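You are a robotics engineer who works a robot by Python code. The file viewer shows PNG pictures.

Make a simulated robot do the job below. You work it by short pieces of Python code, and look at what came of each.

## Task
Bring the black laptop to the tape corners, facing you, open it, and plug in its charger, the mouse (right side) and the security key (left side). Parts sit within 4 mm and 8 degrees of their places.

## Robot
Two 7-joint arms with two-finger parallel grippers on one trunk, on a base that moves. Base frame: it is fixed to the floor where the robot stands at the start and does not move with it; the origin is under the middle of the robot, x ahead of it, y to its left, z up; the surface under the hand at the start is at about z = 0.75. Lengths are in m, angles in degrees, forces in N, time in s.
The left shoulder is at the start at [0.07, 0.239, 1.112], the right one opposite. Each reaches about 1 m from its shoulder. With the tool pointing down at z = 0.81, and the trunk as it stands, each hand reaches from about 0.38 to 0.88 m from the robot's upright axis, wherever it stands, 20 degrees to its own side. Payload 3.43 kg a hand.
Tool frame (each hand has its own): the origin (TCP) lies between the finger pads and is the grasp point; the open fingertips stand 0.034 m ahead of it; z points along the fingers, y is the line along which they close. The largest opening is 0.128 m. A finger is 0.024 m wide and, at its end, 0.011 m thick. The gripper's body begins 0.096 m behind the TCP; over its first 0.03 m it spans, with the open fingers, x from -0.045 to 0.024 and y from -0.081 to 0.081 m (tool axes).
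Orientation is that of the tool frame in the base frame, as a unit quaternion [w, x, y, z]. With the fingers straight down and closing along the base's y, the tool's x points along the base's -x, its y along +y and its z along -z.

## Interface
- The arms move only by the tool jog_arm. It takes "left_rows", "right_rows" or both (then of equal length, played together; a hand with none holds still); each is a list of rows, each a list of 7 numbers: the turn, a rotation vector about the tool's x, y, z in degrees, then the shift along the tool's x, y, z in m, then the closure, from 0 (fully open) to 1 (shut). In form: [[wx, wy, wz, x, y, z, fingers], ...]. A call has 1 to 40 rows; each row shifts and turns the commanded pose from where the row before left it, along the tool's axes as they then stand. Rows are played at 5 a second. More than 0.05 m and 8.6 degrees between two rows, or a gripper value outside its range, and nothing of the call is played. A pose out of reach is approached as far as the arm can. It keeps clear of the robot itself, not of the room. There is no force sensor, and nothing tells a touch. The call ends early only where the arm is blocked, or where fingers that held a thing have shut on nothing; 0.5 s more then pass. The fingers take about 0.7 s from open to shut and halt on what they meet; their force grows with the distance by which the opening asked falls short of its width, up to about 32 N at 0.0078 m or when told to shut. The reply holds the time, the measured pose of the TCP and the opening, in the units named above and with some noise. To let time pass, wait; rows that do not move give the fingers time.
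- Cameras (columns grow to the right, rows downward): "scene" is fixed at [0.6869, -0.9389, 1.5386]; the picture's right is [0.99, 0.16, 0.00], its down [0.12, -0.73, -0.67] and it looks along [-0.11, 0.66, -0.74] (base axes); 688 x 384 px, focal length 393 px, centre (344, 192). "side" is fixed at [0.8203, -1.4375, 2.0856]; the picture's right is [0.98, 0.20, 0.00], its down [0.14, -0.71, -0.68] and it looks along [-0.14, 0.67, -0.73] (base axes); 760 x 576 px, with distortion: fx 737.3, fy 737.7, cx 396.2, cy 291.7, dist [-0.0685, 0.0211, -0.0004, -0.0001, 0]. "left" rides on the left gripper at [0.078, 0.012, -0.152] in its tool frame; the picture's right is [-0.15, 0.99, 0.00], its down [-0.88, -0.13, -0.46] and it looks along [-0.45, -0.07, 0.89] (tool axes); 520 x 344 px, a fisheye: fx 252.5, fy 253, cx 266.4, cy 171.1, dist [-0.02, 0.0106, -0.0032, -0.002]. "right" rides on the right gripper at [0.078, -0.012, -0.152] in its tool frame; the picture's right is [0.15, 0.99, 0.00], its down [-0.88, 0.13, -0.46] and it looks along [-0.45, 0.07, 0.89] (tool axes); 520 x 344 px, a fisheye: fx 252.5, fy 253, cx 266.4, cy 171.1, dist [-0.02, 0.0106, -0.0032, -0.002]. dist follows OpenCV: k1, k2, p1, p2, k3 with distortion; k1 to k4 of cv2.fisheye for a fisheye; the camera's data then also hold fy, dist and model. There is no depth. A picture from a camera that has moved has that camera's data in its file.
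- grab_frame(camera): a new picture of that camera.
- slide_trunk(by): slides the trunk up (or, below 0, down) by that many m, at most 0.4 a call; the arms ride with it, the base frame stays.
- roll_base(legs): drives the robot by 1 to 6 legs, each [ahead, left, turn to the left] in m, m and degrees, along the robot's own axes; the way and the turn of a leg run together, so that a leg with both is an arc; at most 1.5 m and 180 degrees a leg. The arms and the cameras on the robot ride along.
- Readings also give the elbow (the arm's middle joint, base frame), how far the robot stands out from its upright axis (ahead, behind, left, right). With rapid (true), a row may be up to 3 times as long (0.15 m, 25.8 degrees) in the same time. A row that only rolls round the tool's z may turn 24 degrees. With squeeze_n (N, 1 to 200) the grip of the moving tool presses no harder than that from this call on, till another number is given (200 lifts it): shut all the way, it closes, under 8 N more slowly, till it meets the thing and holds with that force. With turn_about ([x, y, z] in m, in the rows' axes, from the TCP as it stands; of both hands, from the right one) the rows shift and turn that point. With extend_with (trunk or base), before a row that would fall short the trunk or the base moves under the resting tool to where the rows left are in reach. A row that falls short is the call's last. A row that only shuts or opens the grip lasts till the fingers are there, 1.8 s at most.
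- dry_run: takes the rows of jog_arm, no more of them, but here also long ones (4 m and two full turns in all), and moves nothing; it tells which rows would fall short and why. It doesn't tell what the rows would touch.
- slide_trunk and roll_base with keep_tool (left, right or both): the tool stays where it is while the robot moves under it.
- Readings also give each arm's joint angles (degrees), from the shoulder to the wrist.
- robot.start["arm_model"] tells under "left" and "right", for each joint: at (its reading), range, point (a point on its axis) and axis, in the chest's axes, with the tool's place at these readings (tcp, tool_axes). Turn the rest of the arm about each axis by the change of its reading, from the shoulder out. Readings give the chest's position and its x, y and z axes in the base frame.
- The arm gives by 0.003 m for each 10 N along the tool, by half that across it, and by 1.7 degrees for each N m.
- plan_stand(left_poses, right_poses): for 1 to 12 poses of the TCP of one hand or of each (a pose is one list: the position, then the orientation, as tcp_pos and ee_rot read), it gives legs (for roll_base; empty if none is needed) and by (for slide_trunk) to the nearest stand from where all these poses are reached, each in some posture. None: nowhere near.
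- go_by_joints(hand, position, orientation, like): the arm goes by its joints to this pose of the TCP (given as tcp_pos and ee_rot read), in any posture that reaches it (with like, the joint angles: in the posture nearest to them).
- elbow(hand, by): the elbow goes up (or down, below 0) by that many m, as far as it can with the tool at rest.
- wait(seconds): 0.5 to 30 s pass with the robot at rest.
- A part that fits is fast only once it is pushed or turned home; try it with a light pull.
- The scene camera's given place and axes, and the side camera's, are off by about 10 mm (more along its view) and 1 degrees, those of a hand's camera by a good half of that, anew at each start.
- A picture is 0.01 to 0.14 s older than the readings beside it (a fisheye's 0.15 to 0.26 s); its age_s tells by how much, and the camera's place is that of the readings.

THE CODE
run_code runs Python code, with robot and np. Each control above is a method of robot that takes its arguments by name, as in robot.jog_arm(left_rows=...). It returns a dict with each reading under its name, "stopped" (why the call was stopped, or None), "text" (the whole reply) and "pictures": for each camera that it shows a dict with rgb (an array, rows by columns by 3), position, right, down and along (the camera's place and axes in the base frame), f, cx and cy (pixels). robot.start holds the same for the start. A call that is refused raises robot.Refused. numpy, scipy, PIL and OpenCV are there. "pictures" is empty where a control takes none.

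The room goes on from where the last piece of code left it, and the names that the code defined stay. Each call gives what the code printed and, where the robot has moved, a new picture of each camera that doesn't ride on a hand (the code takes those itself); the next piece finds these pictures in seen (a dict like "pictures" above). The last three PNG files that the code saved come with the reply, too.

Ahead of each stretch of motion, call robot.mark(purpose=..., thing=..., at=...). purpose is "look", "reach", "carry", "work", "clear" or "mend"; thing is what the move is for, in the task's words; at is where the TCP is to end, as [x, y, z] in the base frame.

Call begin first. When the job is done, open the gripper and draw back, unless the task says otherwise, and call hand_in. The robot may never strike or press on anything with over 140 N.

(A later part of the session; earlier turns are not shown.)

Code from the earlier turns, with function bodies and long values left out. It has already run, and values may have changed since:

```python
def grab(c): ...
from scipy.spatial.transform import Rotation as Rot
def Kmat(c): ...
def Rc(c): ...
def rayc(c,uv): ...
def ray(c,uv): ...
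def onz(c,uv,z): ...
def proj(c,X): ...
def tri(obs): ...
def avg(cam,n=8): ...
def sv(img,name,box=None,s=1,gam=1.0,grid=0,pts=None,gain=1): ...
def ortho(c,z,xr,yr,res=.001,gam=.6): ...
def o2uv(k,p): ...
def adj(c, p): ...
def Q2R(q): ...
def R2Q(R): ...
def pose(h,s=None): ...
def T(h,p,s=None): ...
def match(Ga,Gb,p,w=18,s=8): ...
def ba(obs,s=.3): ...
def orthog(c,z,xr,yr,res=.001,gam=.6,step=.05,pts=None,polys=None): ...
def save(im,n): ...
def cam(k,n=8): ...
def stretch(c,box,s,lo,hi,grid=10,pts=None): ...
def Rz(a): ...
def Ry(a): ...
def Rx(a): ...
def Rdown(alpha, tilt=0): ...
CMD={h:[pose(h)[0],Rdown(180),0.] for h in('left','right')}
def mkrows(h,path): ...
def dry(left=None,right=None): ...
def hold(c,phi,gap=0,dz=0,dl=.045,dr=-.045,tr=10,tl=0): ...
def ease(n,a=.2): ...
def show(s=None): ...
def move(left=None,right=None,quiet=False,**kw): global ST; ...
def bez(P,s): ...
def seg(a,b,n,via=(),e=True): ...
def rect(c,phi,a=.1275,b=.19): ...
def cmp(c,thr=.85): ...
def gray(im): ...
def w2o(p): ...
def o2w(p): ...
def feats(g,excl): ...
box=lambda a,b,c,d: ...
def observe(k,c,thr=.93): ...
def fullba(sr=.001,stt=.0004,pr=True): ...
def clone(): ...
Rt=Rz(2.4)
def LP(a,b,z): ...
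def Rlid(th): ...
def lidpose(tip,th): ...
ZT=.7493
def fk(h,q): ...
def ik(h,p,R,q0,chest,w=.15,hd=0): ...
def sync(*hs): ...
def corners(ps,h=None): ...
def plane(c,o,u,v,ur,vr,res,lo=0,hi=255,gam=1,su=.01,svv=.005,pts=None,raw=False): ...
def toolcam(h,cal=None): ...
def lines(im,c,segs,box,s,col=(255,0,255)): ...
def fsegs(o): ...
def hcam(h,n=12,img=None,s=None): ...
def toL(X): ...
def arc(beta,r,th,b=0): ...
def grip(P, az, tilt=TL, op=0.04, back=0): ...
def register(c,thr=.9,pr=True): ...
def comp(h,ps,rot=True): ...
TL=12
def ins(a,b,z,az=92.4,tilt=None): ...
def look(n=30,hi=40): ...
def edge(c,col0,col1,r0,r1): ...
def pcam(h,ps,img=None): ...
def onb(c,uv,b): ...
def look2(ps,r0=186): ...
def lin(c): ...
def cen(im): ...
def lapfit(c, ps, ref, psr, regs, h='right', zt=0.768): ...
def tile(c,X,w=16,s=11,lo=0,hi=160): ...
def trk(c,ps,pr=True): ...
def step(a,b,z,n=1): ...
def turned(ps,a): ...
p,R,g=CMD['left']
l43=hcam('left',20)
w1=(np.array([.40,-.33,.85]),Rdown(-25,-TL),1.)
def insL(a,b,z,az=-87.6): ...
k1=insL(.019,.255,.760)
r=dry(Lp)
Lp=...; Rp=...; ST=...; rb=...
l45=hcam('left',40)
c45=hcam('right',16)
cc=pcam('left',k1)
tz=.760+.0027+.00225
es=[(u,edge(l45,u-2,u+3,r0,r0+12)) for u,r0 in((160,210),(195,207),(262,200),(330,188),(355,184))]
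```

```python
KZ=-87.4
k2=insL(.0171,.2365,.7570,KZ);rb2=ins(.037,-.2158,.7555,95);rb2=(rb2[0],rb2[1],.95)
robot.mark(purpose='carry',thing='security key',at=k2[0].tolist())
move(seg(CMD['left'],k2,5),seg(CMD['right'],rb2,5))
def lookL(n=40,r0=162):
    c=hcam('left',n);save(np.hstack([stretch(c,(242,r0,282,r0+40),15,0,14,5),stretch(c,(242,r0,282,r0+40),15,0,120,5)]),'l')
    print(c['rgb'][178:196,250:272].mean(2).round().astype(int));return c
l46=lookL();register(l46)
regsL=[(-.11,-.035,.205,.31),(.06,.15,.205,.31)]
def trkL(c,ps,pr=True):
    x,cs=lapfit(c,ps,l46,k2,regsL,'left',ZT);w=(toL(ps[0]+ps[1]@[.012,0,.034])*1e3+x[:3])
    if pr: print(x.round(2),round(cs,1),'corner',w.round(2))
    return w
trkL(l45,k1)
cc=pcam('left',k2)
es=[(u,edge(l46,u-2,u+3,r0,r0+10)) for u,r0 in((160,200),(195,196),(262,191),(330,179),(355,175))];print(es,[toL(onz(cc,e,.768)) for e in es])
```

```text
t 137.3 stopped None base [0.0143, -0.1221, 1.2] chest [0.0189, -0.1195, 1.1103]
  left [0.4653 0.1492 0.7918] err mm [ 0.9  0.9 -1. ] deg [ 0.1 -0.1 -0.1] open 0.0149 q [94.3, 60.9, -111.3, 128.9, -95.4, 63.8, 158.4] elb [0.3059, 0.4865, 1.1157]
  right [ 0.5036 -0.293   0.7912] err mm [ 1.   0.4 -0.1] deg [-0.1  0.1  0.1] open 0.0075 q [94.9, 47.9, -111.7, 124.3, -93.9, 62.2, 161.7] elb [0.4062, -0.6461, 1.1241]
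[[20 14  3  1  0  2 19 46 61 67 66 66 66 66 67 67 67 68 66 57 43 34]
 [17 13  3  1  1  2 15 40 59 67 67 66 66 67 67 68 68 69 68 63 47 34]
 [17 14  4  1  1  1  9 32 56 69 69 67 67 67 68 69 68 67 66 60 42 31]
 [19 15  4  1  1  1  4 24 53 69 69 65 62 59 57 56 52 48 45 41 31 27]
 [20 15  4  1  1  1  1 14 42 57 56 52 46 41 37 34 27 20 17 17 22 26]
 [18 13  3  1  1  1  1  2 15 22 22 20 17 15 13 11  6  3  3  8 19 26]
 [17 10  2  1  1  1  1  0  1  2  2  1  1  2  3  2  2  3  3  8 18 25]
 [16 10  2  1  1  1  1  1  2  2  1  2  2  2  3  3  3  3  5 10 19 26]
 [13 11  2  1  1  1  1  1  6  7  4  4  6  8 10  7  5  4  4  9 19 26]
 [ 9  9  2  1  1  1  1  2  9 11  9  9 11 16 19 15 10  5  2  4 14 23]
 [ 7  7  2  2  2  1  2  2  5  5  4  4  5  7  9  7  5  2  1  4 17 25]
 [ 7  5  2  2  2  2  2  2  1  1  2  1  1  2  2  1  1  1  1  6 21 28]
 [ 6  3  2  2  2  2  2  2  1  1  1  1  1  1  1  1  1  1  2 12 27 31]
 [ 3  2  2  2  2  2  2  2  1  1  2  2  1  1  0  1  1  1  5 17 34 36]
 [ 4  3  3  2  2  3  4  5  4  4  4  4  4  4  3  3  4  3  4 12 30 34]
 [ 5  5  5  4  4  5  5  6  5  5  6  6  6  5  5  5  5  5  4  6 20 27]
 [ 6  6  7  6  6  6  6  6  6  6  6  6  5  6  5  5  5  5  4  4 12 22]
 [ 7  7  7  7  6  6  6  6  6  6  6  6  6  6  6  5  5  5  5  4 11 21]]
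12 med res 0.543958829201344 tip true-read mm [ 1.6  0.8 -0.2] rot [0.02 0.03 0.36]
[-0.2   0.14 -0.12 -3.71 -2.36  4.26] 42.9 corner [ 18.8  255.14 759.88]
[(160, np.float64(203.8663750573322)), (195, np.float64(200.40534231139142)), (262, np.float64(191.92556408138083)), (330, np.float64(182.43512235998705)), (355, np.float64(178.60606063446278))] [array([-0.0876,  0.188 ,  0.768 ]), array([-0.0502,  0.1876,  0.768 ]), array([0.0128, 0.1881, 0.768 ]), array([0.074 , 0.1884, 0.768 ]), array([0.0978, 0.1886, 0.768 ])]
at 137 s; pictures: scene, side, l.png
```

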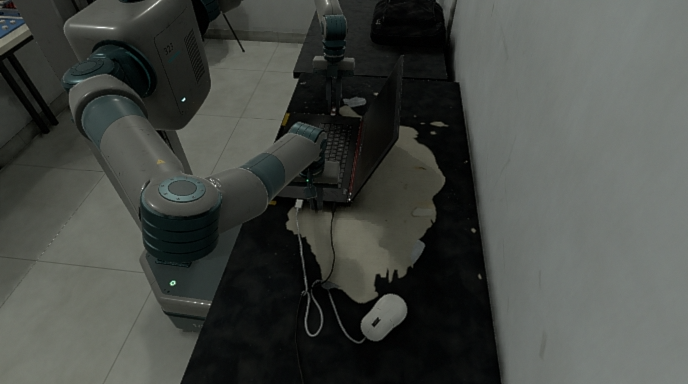

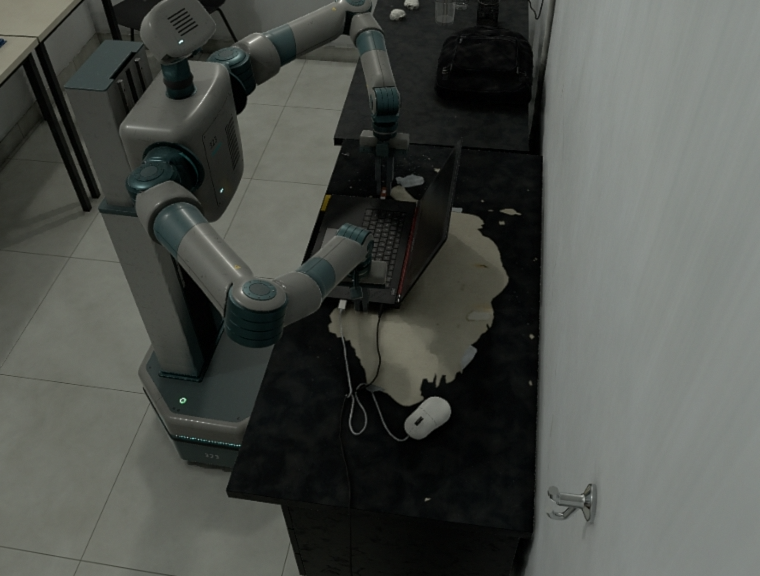

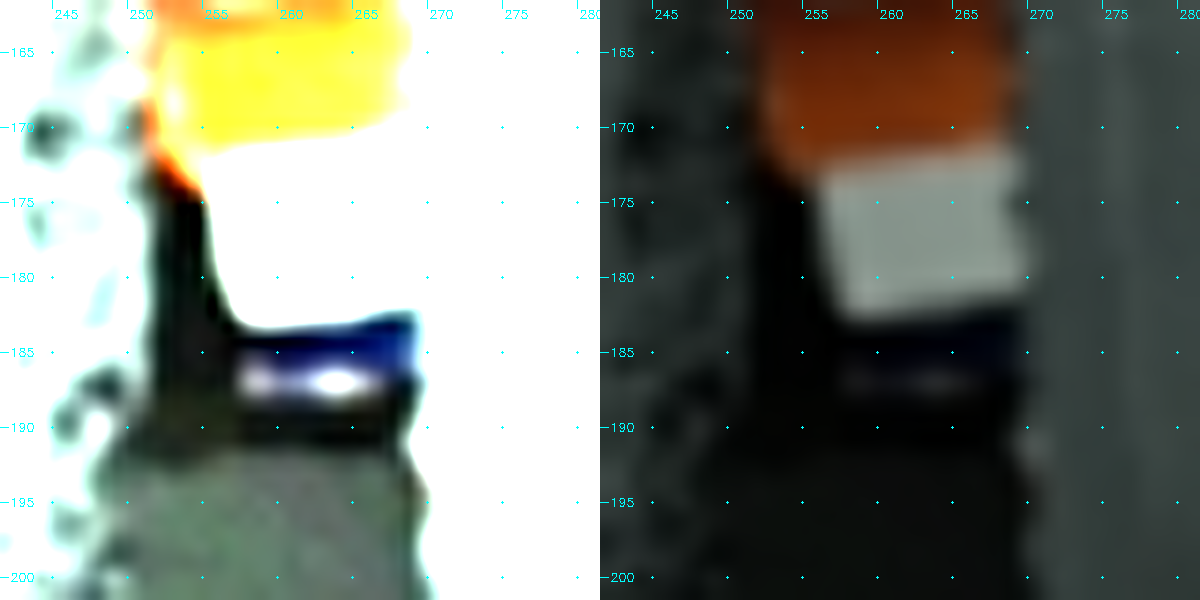

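```python
def stepL(a,b,z,n=1,full=False):
    ps=insL(a*1e-3,b*1e-3,z*1e-3,KZ);move(seg(CMD['left'],ps,n,e=False),quiet=True)
    c=lookL(30) if full else hcam('left',20);print((a,b,z),end=' ');w=trkL(c,ps)
    v=c['rgb'][:,260:265].mean((1,2));print('  col',np.round(v[180:193],1));return c,w
robot.mark(purpose='work',thing='security key',at=insL(.0171,.219,.757,KZ)[0].tolist())
c,w=stepL(17.1,229.6,757.0,5,True);show()
```

```text
[[22 17  4  1  1  1 12 30 37 39 39 40 40 41 44 44 44 44 44 43 38 33]
 [19 14  3  1  1  1  5 19 32 38 37 37 36 38 41 43 43 43 41 38 34 30]
 [18 15  5  1  1  1  2 11 28 36 36 35 33 35 39 41 42 40 37 31 29 29]
 [19 16  5  1  1  1  1  7 25 34 34 33 30 29 32 36 35 34 31 23 25 28]
 [20 16  4  1  1  1  1  6 24 34 35 32 27 24 23 24 23 23 22 16 23 28]
 [19 13  3  1  1  1  1  5 23 33 35 30 25 19 13  8  6  7  7 10 21 28]
 [17 10  2  1  1  1  1  2 10 17 17 15 12  8  5  2  2  2  3  8 19 26]
 [16 11  2  1  1  1  1  1  2  3  3  3  3  2  2  1  2  2  2  6 18 25]
 [14 12  3  1  1  1  1  1  1  1  2  2  2  2  2  2  2  2  2  6 16 25]
 [10  9  2  1  1  2  2  1  1  1  2  2  2  2  3  3  4  4  3  5 16 25]
 [ 8  8  2  2  3  3  4  4  3  3  3  3  3  4  4  4  5  4  3  6 19 27]
 [ 9  7  4  4  5  4  4  5  5  4  4  5  4  4  4  5  5  4  4  9 23 30]
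 [ 7  7  6  6  6  6  6  5  5  5  5  5  5  5  5  4  5  5  6 14 30 33]
 [ 4  5  6  6  6  6  6  5  5  5  5  5  5  5  5  5  4  5  7 19 36 38]
 [ 4  6  6  6  6  6  6  5  5  5  5  5  5  5  5  5  5  4  5 13 31 35]
 [ 6  6  6  6  6  6  6  5  5  5  5  5  5  5  5  5  5  5  4  6 20 28]
 [ 6  5  6  6  6  6  6  6  6  5  5  5  5  5  5  5  5  5  4  4 13 22]
 [ 7  6  6  6  6  6  6  6  5  5  5  5  5  5  5  5  5  5  5  4 11 21]]
(17.1, 229.6, 757.0) [-1.18  1.24 -0.49  0.43  1.53  0.2 ] 18.7 corner [ 15.92 230.84 756.51]
  col [35.5 31.7 27.9 24.3 11.2  2.4  1.9  2.3  3.5  4.3  4.6  5.   5. ]
t 138.5 stopped None base [0.0143, -0.1221, 1.2] chest [0.0187, -0.1192, 1.1104]
  left [0.4653 0.1447 0.791 ] err mm [ 0.6  3.2 -1.8] deg [ 0.2 -0.1 -0.1] open 0.0149 q [94.0, 60.2, -111.1, 129.1, -95.9, 63.9, 159.6] elb [0.3135, 0.4831, 1.1171]
  right [ 0.5036 -0.2935  0.792 ] err mm [ 1.  -0.1  0.7] deg [-0.7  0.2 -0. ] open 0.0075 q [94.9, 47.8, -111.7, 124.2, -93.9, 62.3, 161.8] elb [0.4065, -0.6449, 1.1249]
at 138 s; pictures: scene, side, l.png
```

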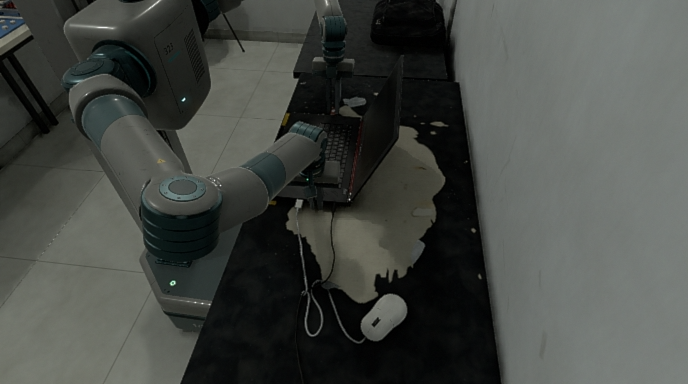

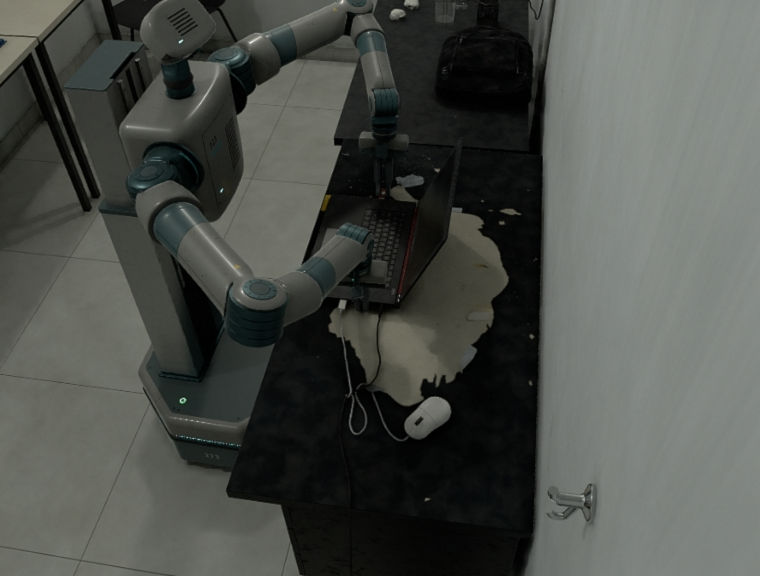

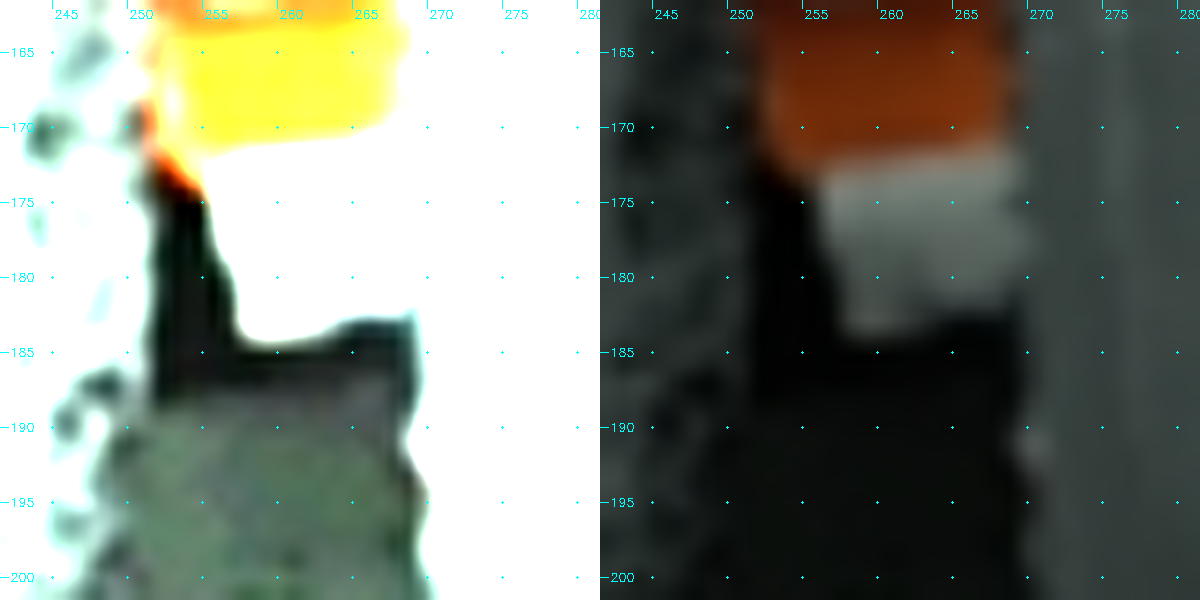

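```python
c,w=stepL(17.9,229.6,758.0,2,True);show()
```

```text
[[21 16  4  1  1  1 11 29 36 37 37 37 38 39 41 40 41 42 42 42 37 33]
 [19 14  4  1  1  1  5 18 31 36 35 35 35 37 38 38 39 39 38 36 33 30]
 [18 15  5  1  1  1  2 11 27 34 34 33 33 34 36 36 37 35 31 28 28 29]
 [19 16  5  1  1  1  1  7 25 33 32 30 28 27 26 27 27 24 21 22 26 28]
 [20 16  4  1  1  1  1  6 24 32 30 26 24 21 19 19 16 12 11 17 25 28]
 [18 13  2  1  1  1  1  5 22 29 27 24 24 23 22 22 16  8  5 11 21 27]
 [17 10  2  1  1  1  1  2 10 14 13 12 11 11 11 11  7  4  3  8 19 26]
 [15 10  2  1  1  1  1  1  2  2  2  2  3  3  3  3  2  1  2  7 17 25]
 [13 11  2  1  1  1  1  1  1  1  1  2  2  2  2  2  2  2  4  7 16 25]
 [10 10  2  1  1  1  1  1  1  2  2  2  2  2  3  3  4  5  5  7 16 25]
 [ 7  7  2  1  2  2  2  2  2  3  3  3  3  3  4  5  5  5  4  7 20 27]
 [ 7  6  4  4  3  4  4  4  4  4  4  4  4  4  5  5  4  4  4  9 23 29]
 [ 6  5  6  6  5  6  5  5  4  4  4  4  4  5  5  5  4  4  6 15 30 33]
 [ 3  5  6  7  7  6  6  5  5  5  5  5  5  5  5  5  5  5  7 19 36 37]
 [ 4  5  6  6  6  6  6  5  5  4  5  5  5  5  5  5  5  4  4 13 31 35]
 [ 3  5  6  6  6  6  5  6  5  5  5  5  5  5  5  5  5  5  4  7 21 28]
 [ 4  5  6  6  6  6  6  6  6  5  5  5  5  5  5  5  5  5  4  4 13 23]
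 [ 6  6  6  6  6  6  6  6  6  6  5  5  5  5  5  5  5  5  5  4 10 20]]
(17.9, 229.6, 758.0) [-1.97  1.21 -1.94  4.1   1.46  0.47] 18.9 corner [ 15.93 230.81 756.06]
  col [33.9 28.4 23.9 24.  11.6  2.5  1.7  2.1  3.3  4.1  4.5  4.7  5. ]
t 139.0 stopped None base [0.0143, -0.122, 1.2] chest [0.0188, -0.119, 1.1103]
  left [0.4654 0.1446 0.7911] err mm [-0.1  3.1 -2.7] deg [ 0.3 -0.1 -0.1] open 0.0149 q [94.0, 60.0, -111.1, 129.1, -95.8, 64.1, 159.6] elb [0.3117, 0.4823, 1.1137]
  right [ 0.5036 -0.2935  0.792 ] err mm [ 1.  -0.1  0.7] deg [-0.7  0.2 -0. ] open 0.0075 q [94.9, 47.7, -111.7, 124.2, -93.9, 62.3, 161.8] elb [0.4065, -0.6449, 1.1249]
at 139 s; pictures: scene, side, l.png
```

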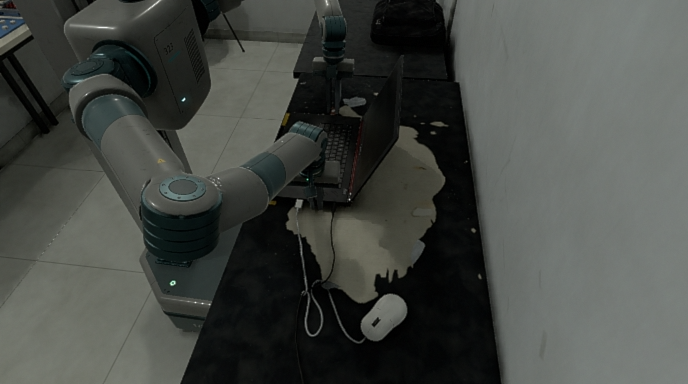

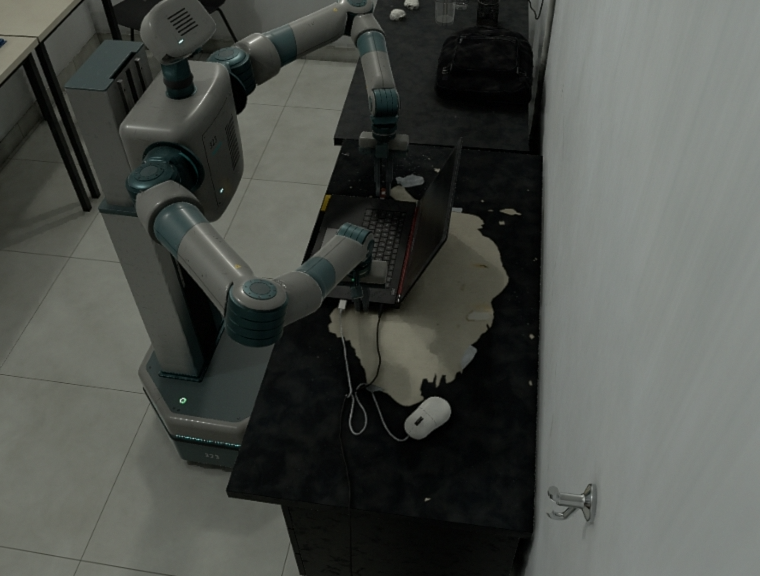

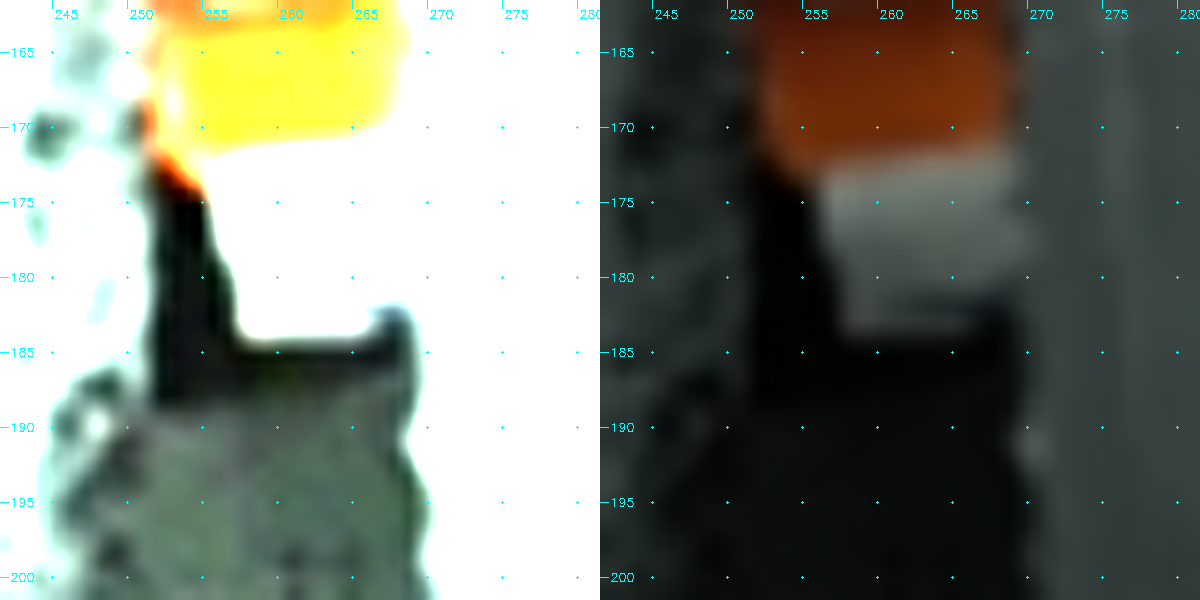

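```python
c,w=stepL(17.9,231.3,758.2,1,True)
```

```text
[[22 15  3  1  1  1 11 29 36 38 38 39 39 40 41 43 43 43 43 42 37 32]
 [21 14  3  1  1  1  5 18 30 36 36 36 36 37 38 41 41 41 39 36 31 29]
 [19 15  5  1  1  1  2 11 26 34 34 34 34 34 35 39 39 37 34 28 27 28]
 [19 16  5  1  1  1  1  7 24 33 33 32 29 27 28 31 31 31 29 25 26 27]
 [20 16  4  1  1  1  1  7 27 35 34 31 26 23 21 19 19 21 24 22 24 26]
 [18 13  2  1  1  1  1  8 29 38 35 32 28 26 22 14  8  7 11 16 21 25]
 [17 11  2  1  1  1  1  3 14 20 17 15 14 13 11  6  3  2  5 12 21 26]
 [16 11  2  1  1  1  1  1  2  4  3  3  3  3  3  2  2  1  3  9 19 25]
 [14 12  2  1  1  1  1  1  1  1  2  2  2  2  2  2  2  2  3  6 17 25]
 [10  9  2  1  1  1  1  1  1  1  2  2  2  2  2  3  4  4  3  5 16 24]
 [ 8  8  3  2  2  2  2  2  2  2  3  4  4  3  3  4  4  4  3  6 19 27]
 [ 7  7  4  3  4  4  4  4  4  4  4  4  4  5  4  5  5  5  4  8 23 28]
 [ 6  6  6  6  5  6  5  5  4  5  4  4  4  4  5  5  5  4  5 14 28 32]
 [ 4  5  6  7  6  6  6  5  5  5  4  5  5  5  5  5  5  5  7 19 35 36]
 [ 4  5  6  6  6  6  6  5  5  5  5  5  5  5  5  5  5  5  5 13 31 34]
 [ 4  5  6  6  6  6  6  5  5  5  5  5  5  5  5  5  5  5  4  6 21 27]
 [ 5  5  6  6  6  7  6  5  5  5  5  5  5  5  5  5  5  5  4  4 12 22]
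 [ 6  6  6  6  6  6  6  6  6  5  5  5  5  5  5  5  5  5  5  4 10 20]]
(17.9, 231.3, 758.2) [-1.71 -0.5  -1.97  7.64  4.74 -1.23] 19.2 corner [ 16.19 230.8  756.23]
  col [34.3 29.6 27.1 28.7 14.2  2.8  1.9  2.2  3.4  4.1  4.5  4.7  5.1]
at 139 s; pictures: scene, side, l.png
```

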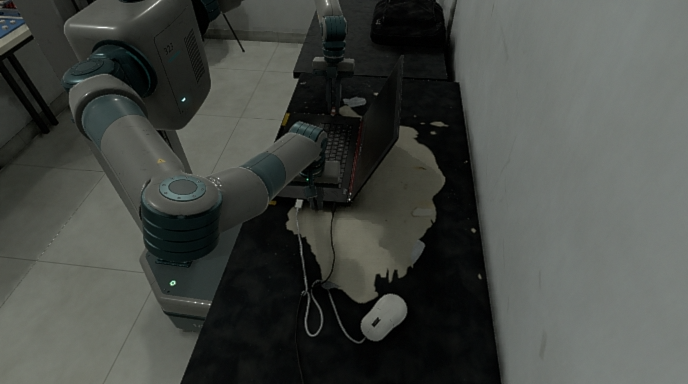

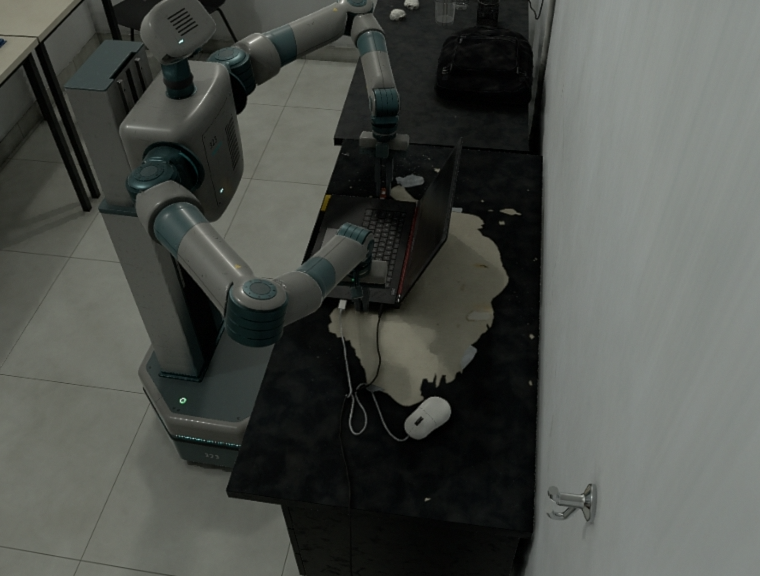

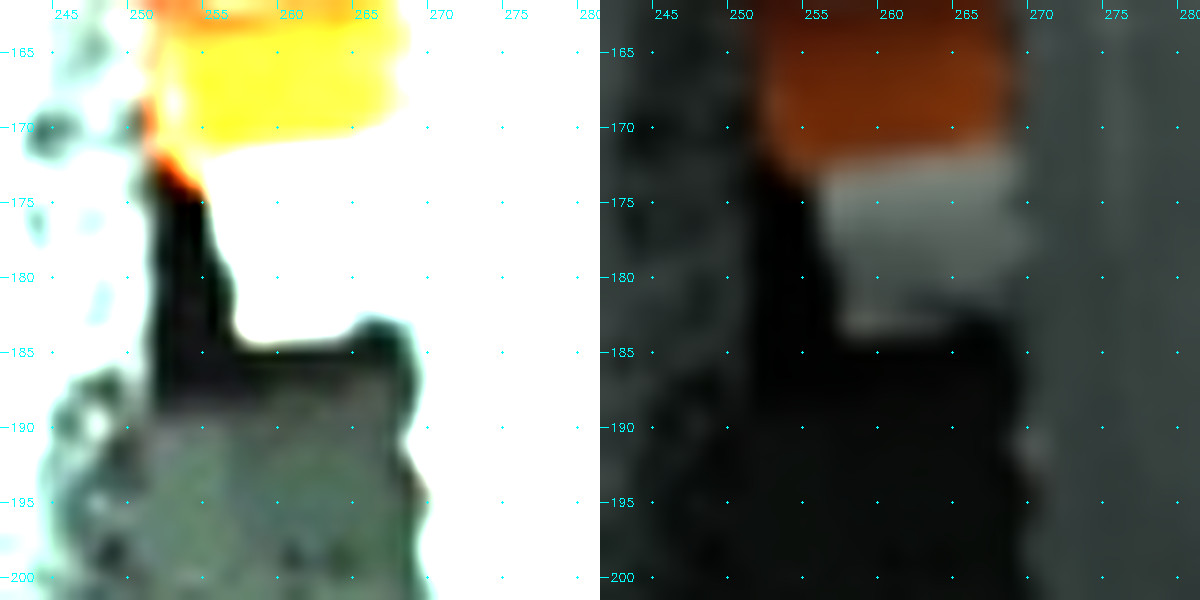

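```python
tg=np.array([16.8,757.7]);cmd=np.array([17.9,758.2])
for i in range(4):
    e=tg-w[[0,2]]
    if np.abs(e).max()<.25: break
    cmd=cmd+np.clip(e*.8,-.8,.8)
    c,w=stepL(round(cmd[0],2),231.2,round(cmd[1],2),1)
    if w[1]<230.3: break
c=lookL(20);show()
```

```text
(np.float64(18.38), 231.2, np.float64(759.0)) [-1.67 -0.4  -2.18  4.93  3.22 -0.42] 19.3 corner [ 16.71 230.8  756.82]
  col [39.  36.9 30.8 16.2  4.9  1.5  2.   3.1  3.9  4.4  4.5  4.9  4.9]
(np.float64(18.46), 231.2, np.float64(759.71)) [-1.68 -0.4  -2.79  4.52  3.21 -0.67] 18.0 corner [ 16.78 230.8  756.92]
  col [40.3 39.  33.1 17.3  5.2  1.8  2.6  4.2  4.6  4.7  4.9  5.   5. ]
(np.float64(18.47), 231.2, np.float64(760.33)) [-1.33 -0.91 -2.71  4.96  3.28 -1.19] 18.8 corner [ 17.14 230.29 757.62]
  col [40.9 33.5 20.6  4.7  0.8  0.9  2.3  4.6  5.   4.8  4.9  5.   5.1]
[[21 15  4  0  0  2 15 36 41 43 44 45 43 43 46 46 46 46 46 45 39 33]
 [18 13  3  1  1  1 11 29 38 43 44 44 41 42 45 45 45 45 45 43 36 31]
 [18 15  5  1  1  1  9 26 36 40 41 42 41 42 43 44 43 45 46 42 34 30]
 [19 16  5  1  1  1  8 24 32 36 35 36 35 33 32 30 29 30 32 31 30 29]
 [19 15  4  1  1  1  5 17 24 26 25 24 23 19 14  9  7  8 11 17 25 28]
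 [18 13  3  1  1  1  2  4  6  7  7  6  5  4  2  1  0  1  4 13 24 29]
 [16 10  2  1  1  1  1  1  1  1  1  1  1  1  1  1  0  1  3 12 22 28]
 [15 10  2  1  1  1  1  1  1  1  1  1  1  1  1  2  2  2  3  9 19 26]
 [13 11  3  1  2  2  3  2  2  2  2  2  2  3  3  3  4  4  4  7 17 25]
 [ 9 10  4  3  3  4  6  6  5  4  4  5  5  5  5  5  5  4  4  4 16 24]
 [ 8  9  5  5  5  5  6  5  5  5  5  5  5  5  5  5  5  5  4  6 19 26]
 [ 7  8  6  5  6  6  6  5  5  5  5  5  5  5  5  5  4  4  4  9 23 29]
 [ 6  6  6  6  6  6  6  6  6  5  5  5  5  5  5  5  5  4  6 14 29 32]
 [ 4  4  6  6  6  6  6  6  6  6  5  6  5  5  5  5  5  4  7 19 35 36]
 [ 4  5  6  6  6  6  6  6  5  6  6  6  5  5  5  5  5  4  4 13 30 34]
 [ 3  4  6  6  6  6  6  6  6  6  6  6  5  5  5  5  5  5  4  7 21 27]
 [ 4  5  6  6  6  6  6  6  6  6  6  6  5  5  5  5  5  5  4  4 12 21]
 [ 5  6  6  6  6  6  6  6  6  5  6  5  5  5  5  5  5  4  5  4  9 19]]
t 140.4 stopped None base [0.0143, -0.1222, 1.2] chest [0.0189, -0.1194, 1.1103]
  left [0.4668 0.1442 0.7939] err mm [ 0.8  1.1 -2.2] deg [ 0.3 -0.1 -0.3] open 0.0149 q [94.1, 60.1, -110.9, 129.0, -95.5, 64.1, 159.3] elb [0.3136, 0.4814, 1.1191]
  right [ 0.5037 -0.2935  0.792 ] err mm [ 1.1 -0.1  0.7] deg [-0.5  0.2 -0. ] open 0.0075 q [94.9, 47.7, -111.7, 124.2, -93.9, 62.3, 161.8] elb [0.4052, -0.6478, 1.1247]
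at 140 s; pictures: scene, side, l.png
```

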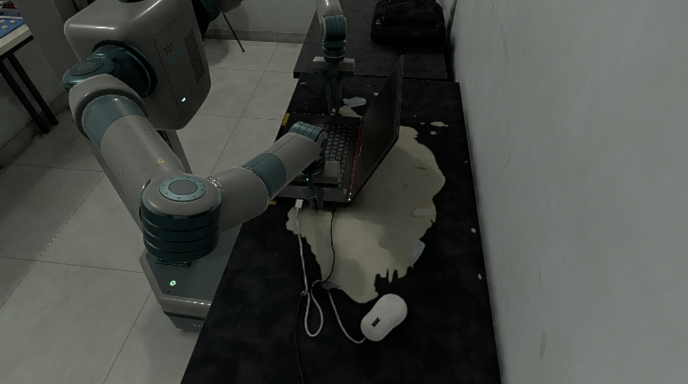

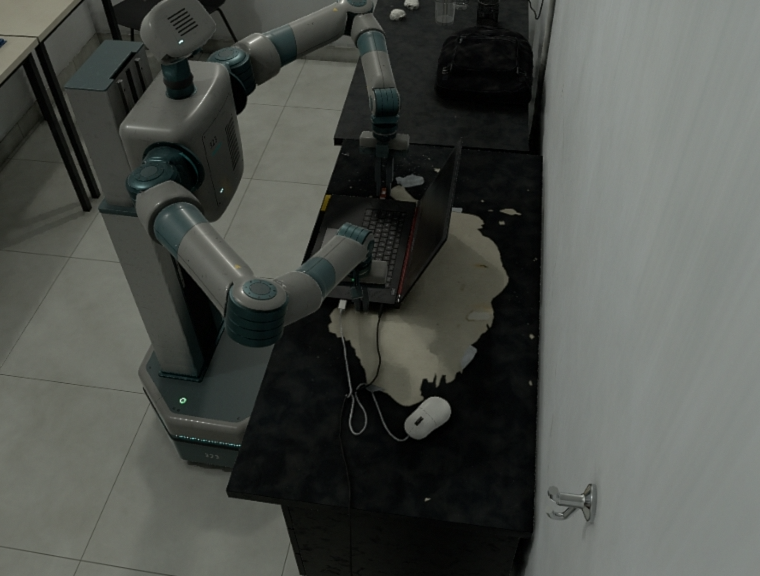

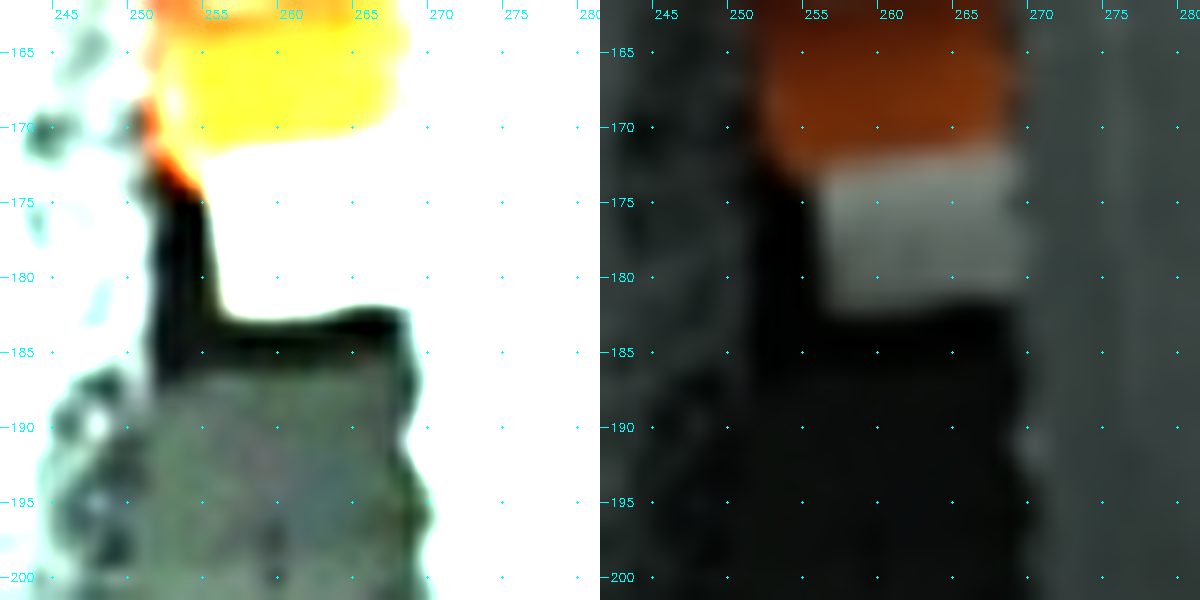

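```python
lIN=c;kIN=CMD['left']
c,w=stepL(18.4,223.0,760.1,5)
if w[1]<228.5:
    c,w=stepL(18.4,211.0,759.9,7)
show();print(edge(c,260,265,174,184),c['rgb'][168:184,260:265].mean((1,2)).round(1))
save(np.hstack([stretch(c,(242,155,282,195),15,0,14,5),stretch(c,(242,155,282,195),15,0,120,5)]),'l');sv(c,'r',None,2,.5)
```

```text
(18.4, 223.0, 760.1) [-1.45  2.85 -2.8  10.67  4.54 -0.75] 25.3 corner [ 16.95 225.85 757.3 ]
  col [1.  1.1 1.9 4.6 5.  5.  4.9 5.  5.4 5.1 5.2 5.1 5. ]
(18.4, 211.0, 759.9) [-1.39  8.04 -2.84 23.2   8.53  0.57] 41.8 corner [ 17.01 219.04 757.06]
  col [4.  4.1 4.4 4.7 4.7 4.9 4.7 4.6 4.  4.3 4.5 4.1 5.2]
t 143.3 stopped None base [0.0143, -0.122, 1.2] chest [0.018, -0.1185, 1.1104]
  left [0.4678 0.1317 0.7921] err mm [ 1.   8.8 -3.6] deg [ 1.4  0.2 -0.1] open 0.0149 q [94.6, 57.3, -111.6, 129.2, -96.3, 64.6, 162.8] elb [0.33, 0.4729, 1.1205]
  right [ 0.5036 -0.2933  0.7924] err mm [1.  0.1 1.1] deg [-0.9  0.2 -0.1] open 0.0075 q [95.5, 47.6, -112.6, 124.1, -93.9, 61.9, 161.9] elb [0.4057, -0.6474, 1.1321]
176.28783962391424 [18.5 18.6 19.2 19.2 11.2  4.1  1.2  1.2  2.2  3.3  3.8  4.   4.   4.1  4.4  4.7]
at 143 s; pictures: scene, side, l.png, r.png
```

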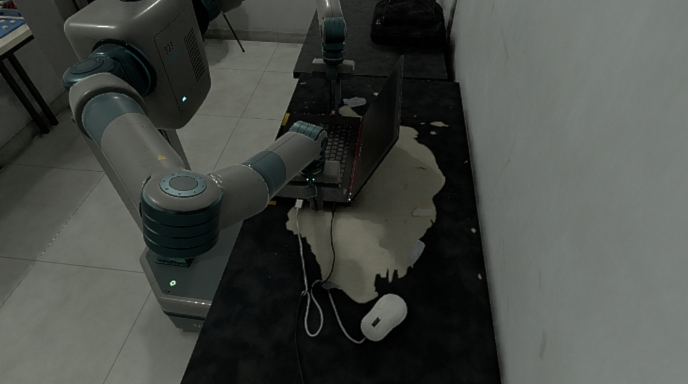

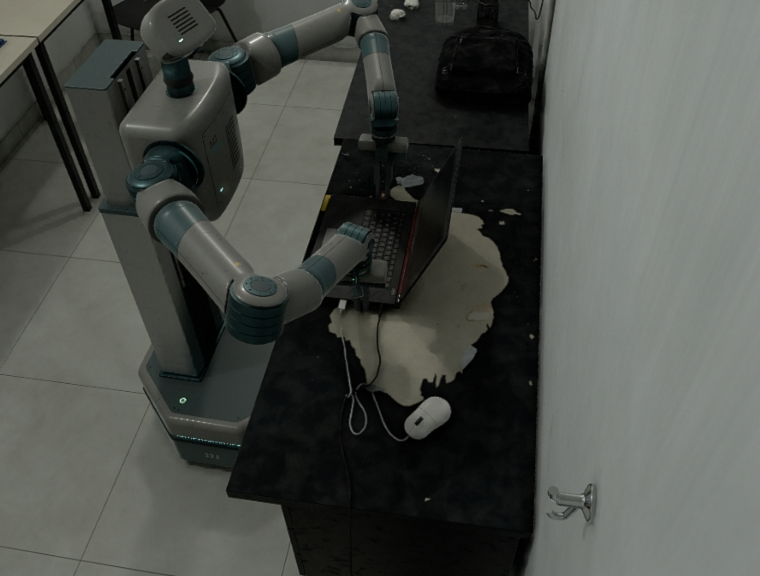

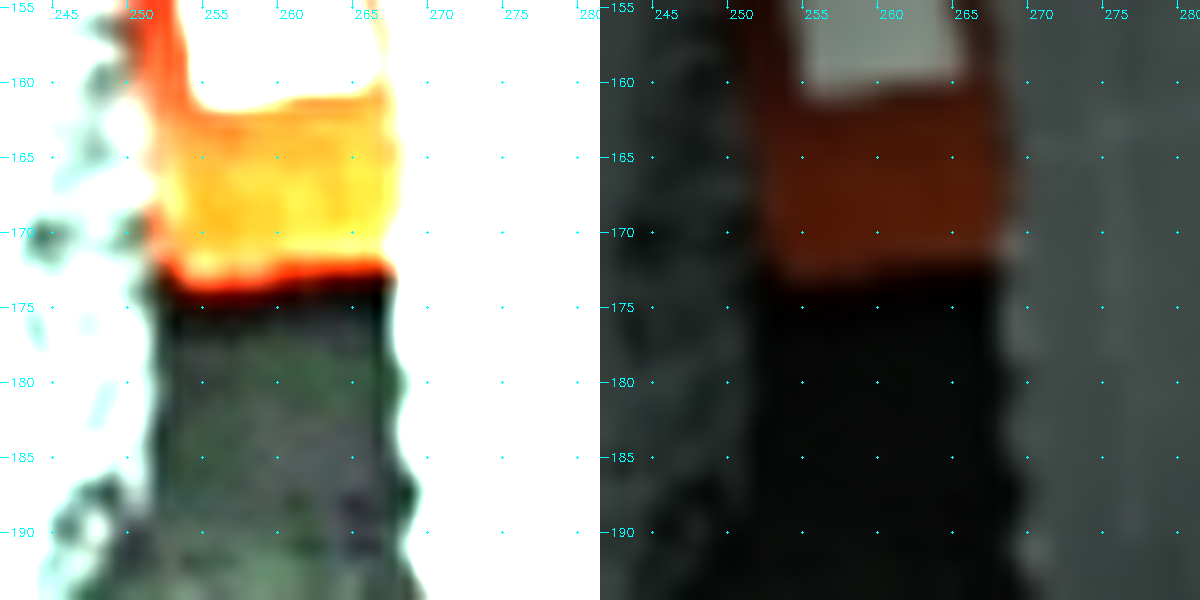

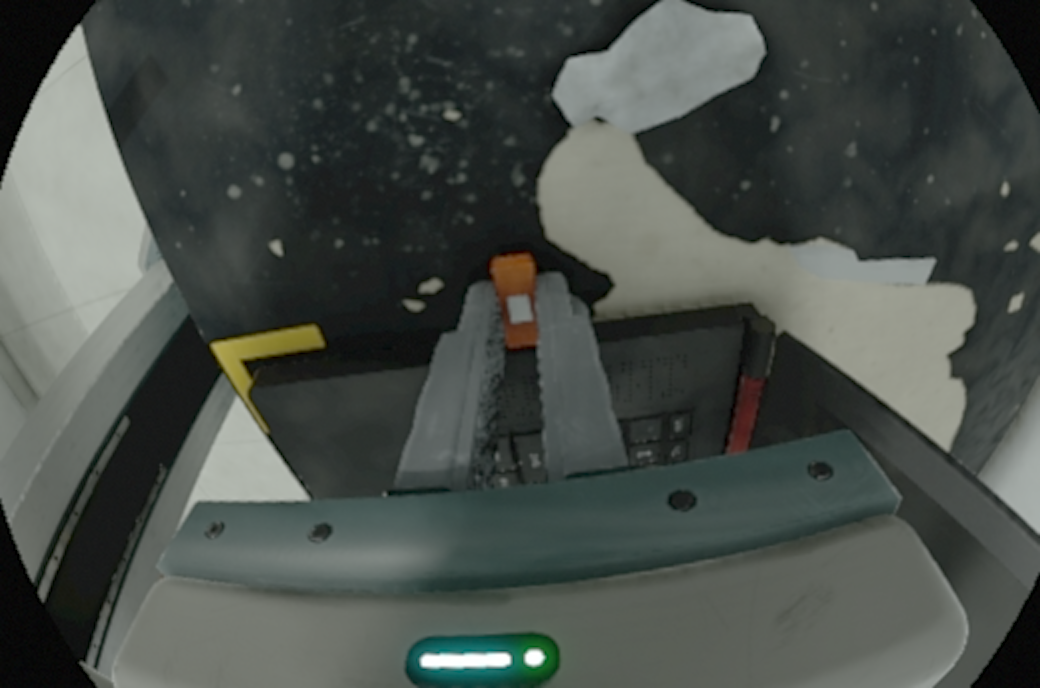

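```python
lH=hcam('left',40);kH=CMD['left']
def rel(c,ps):
    x,cs=lapfit(c,ps,lH,kH,[(.06,.125,.11,.192),(-.127,-.04,.14,.195)],'left',.768);w=(toL(ps[0]+ps[1]@[.012,0,.034])*1e3+x[:3])
    print('  vs laptop',w.round(2),x[3:].round(1),'edge',round(edge(c,258,265,174,184),2),'body',round(edge(c,258,265,169,176),2))
rel(lH,kH)
rb3=ins(.037,-.2125,.7555,95);rb3=(rb3[0],rb3[1],.95);k5=insL(.0184,.2070,.7599,KZ)
move(seg(CMD['left'],k5,3,e=False),seg(CMD['right'],rb3,3,e=False))
c=hcam('left',40);trkL(c,k5);rel(c,k5)
```

```text
vs laptop [ 18.4 211.  759.9] [ 0. -0.  0.] edge 176.09 body 172.45
t 144.1 stopped None base [0.0143, -0.122, 1.2] chest [0.018, -0.1186, 1.1103]
  left [0.4665 0.1313 0.7944] err mm [-0.4 12.4 -1.3] deg [ 2.   0.2 -0.1] open 0.0149 q [94.7, 56.7, -111.5, 129.3, -96.5, 65.3, 163.6] elb [0.3314, 0.4702, 1.1218]
  right [ 0.5031 -0.2939  0.7915] err mm [ 0.6 -3.8  0.2] deg [-1.5  0.2 -0.2] open 0.0074 q [95.5, 47.3, -112.7, 124.2, -94.2, 62.4, 162.6] elb [0.4127, -0.6464, 1.1287]
[   7.59    4.55   15.65 -201.6    81.15  -30.83] 875.5 corner [ 25.99 211.55 775.55]
  vs laptop [ 18.44 211.02 759.9 ] [8.3 1.4 0.3] edge 175.9 body 172.43
at 144 s; pictures: scene, side
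```

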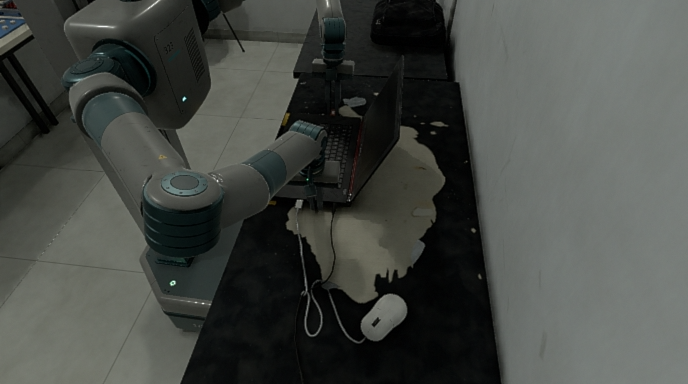

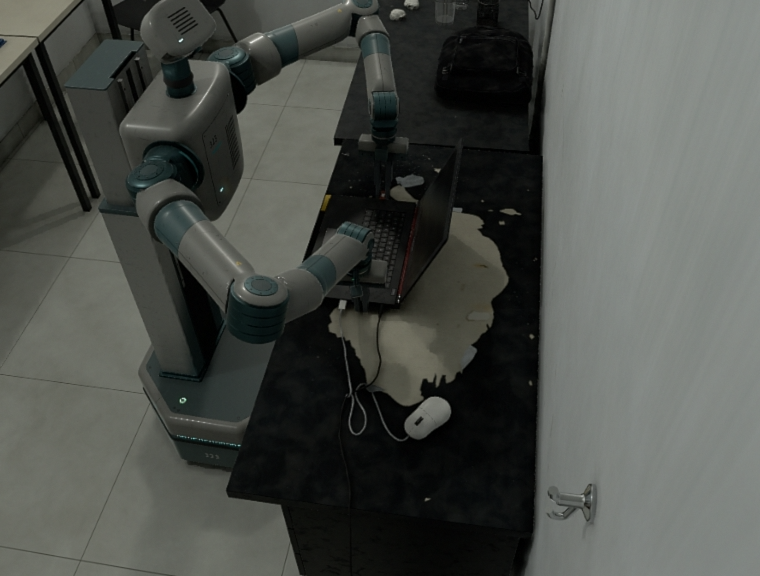

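```python
rb4=ins(.037,-.2205,.7555,95);rb4=(rb4[0],rb4[1],.95);k6=insL(.0184,.2238,.7599,KZ)
move(seg(CMD['left'],k6,6,e=False),seg(CMD['right'],rb4,4,e=False))
c=hcam('left',40);k6n=insL(.017,.219,.757,KZ);trkL(c,k6n)
def rel2(c):
    ps=(kH[0],kH[1]);dR=Rot.from_rotvec(Rt@[-.025,0,0]).as_matrix();tp=ps[0]+ps[1]@[-.025,0,.039];ps=(tp+dR@(ps[0]-tp),dR@ps[1])
    x,cs=lapfit(c,ps,lH,kH,[(.06,.125,.11,.192),(-.127,-.04,.14,.195)],'left',.768)
    print('vs laptop',x.round(2),cs,'edge',round(edge(c,258,265,174,184),2),'body',round(edge(c,258,265,169,176),2))
rel2(c)
save(np.hstack([stretch(c,(242,155,282,195),15,0,14,5),stretch(c,(242,155,282,195),15,0,120,5)]),'l')
c50=hcam('right',30);r50=register(c50)
save(np.hstack([sv(c50,None,(180,125,230,185),12,.5,10,gain=2.5),sv(c50,None,(295,140,345,200),12,.5,10,gain=1.5)]),'r')
```

```text
t 146.1 stopped None base [0.0144, -0.1222, 1.2] chest [0.0197, -0.1214, 1.1112]
  left [0.468  0.133  0.7919] err mm [ 1.8 -2.7 -3.8] deg [-0.3 -0.3 -0.3] open 0.0149 q [93.9, 58.8, -111.1, 129.1, -96.1, 63.2, 160.8] elb [0.3206, 0.4771, 1.115]
  right [ 0.5012 -0.2971  0.7909] err mm [-1.6  1.  -0.4] deg [-0.2  0.2  0.2] open 0.0072 q [95.3, 48.3, -112.4, 124.5, -93.9, 61.7, 161.3] elb [0.4016, -0.652, 1.1264]
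[ 0.73 -0.56  0.22 -1.94  3.48 -2.86] 37.0 corner [ 17.73 218.44 757.22]
vs laptop [ 0.2  -0.33 -0.2   5.08 -1.62 -4.71] 32.91607044030564 edge 176.79 body 172.5
9 med res 0.21831470666876385 tip true-read mm [ 0.8 -3.   3.1] rot [-0.02  0.12 -0.16]
at 146 s; pictures: scene, side, l.png, r.png
```

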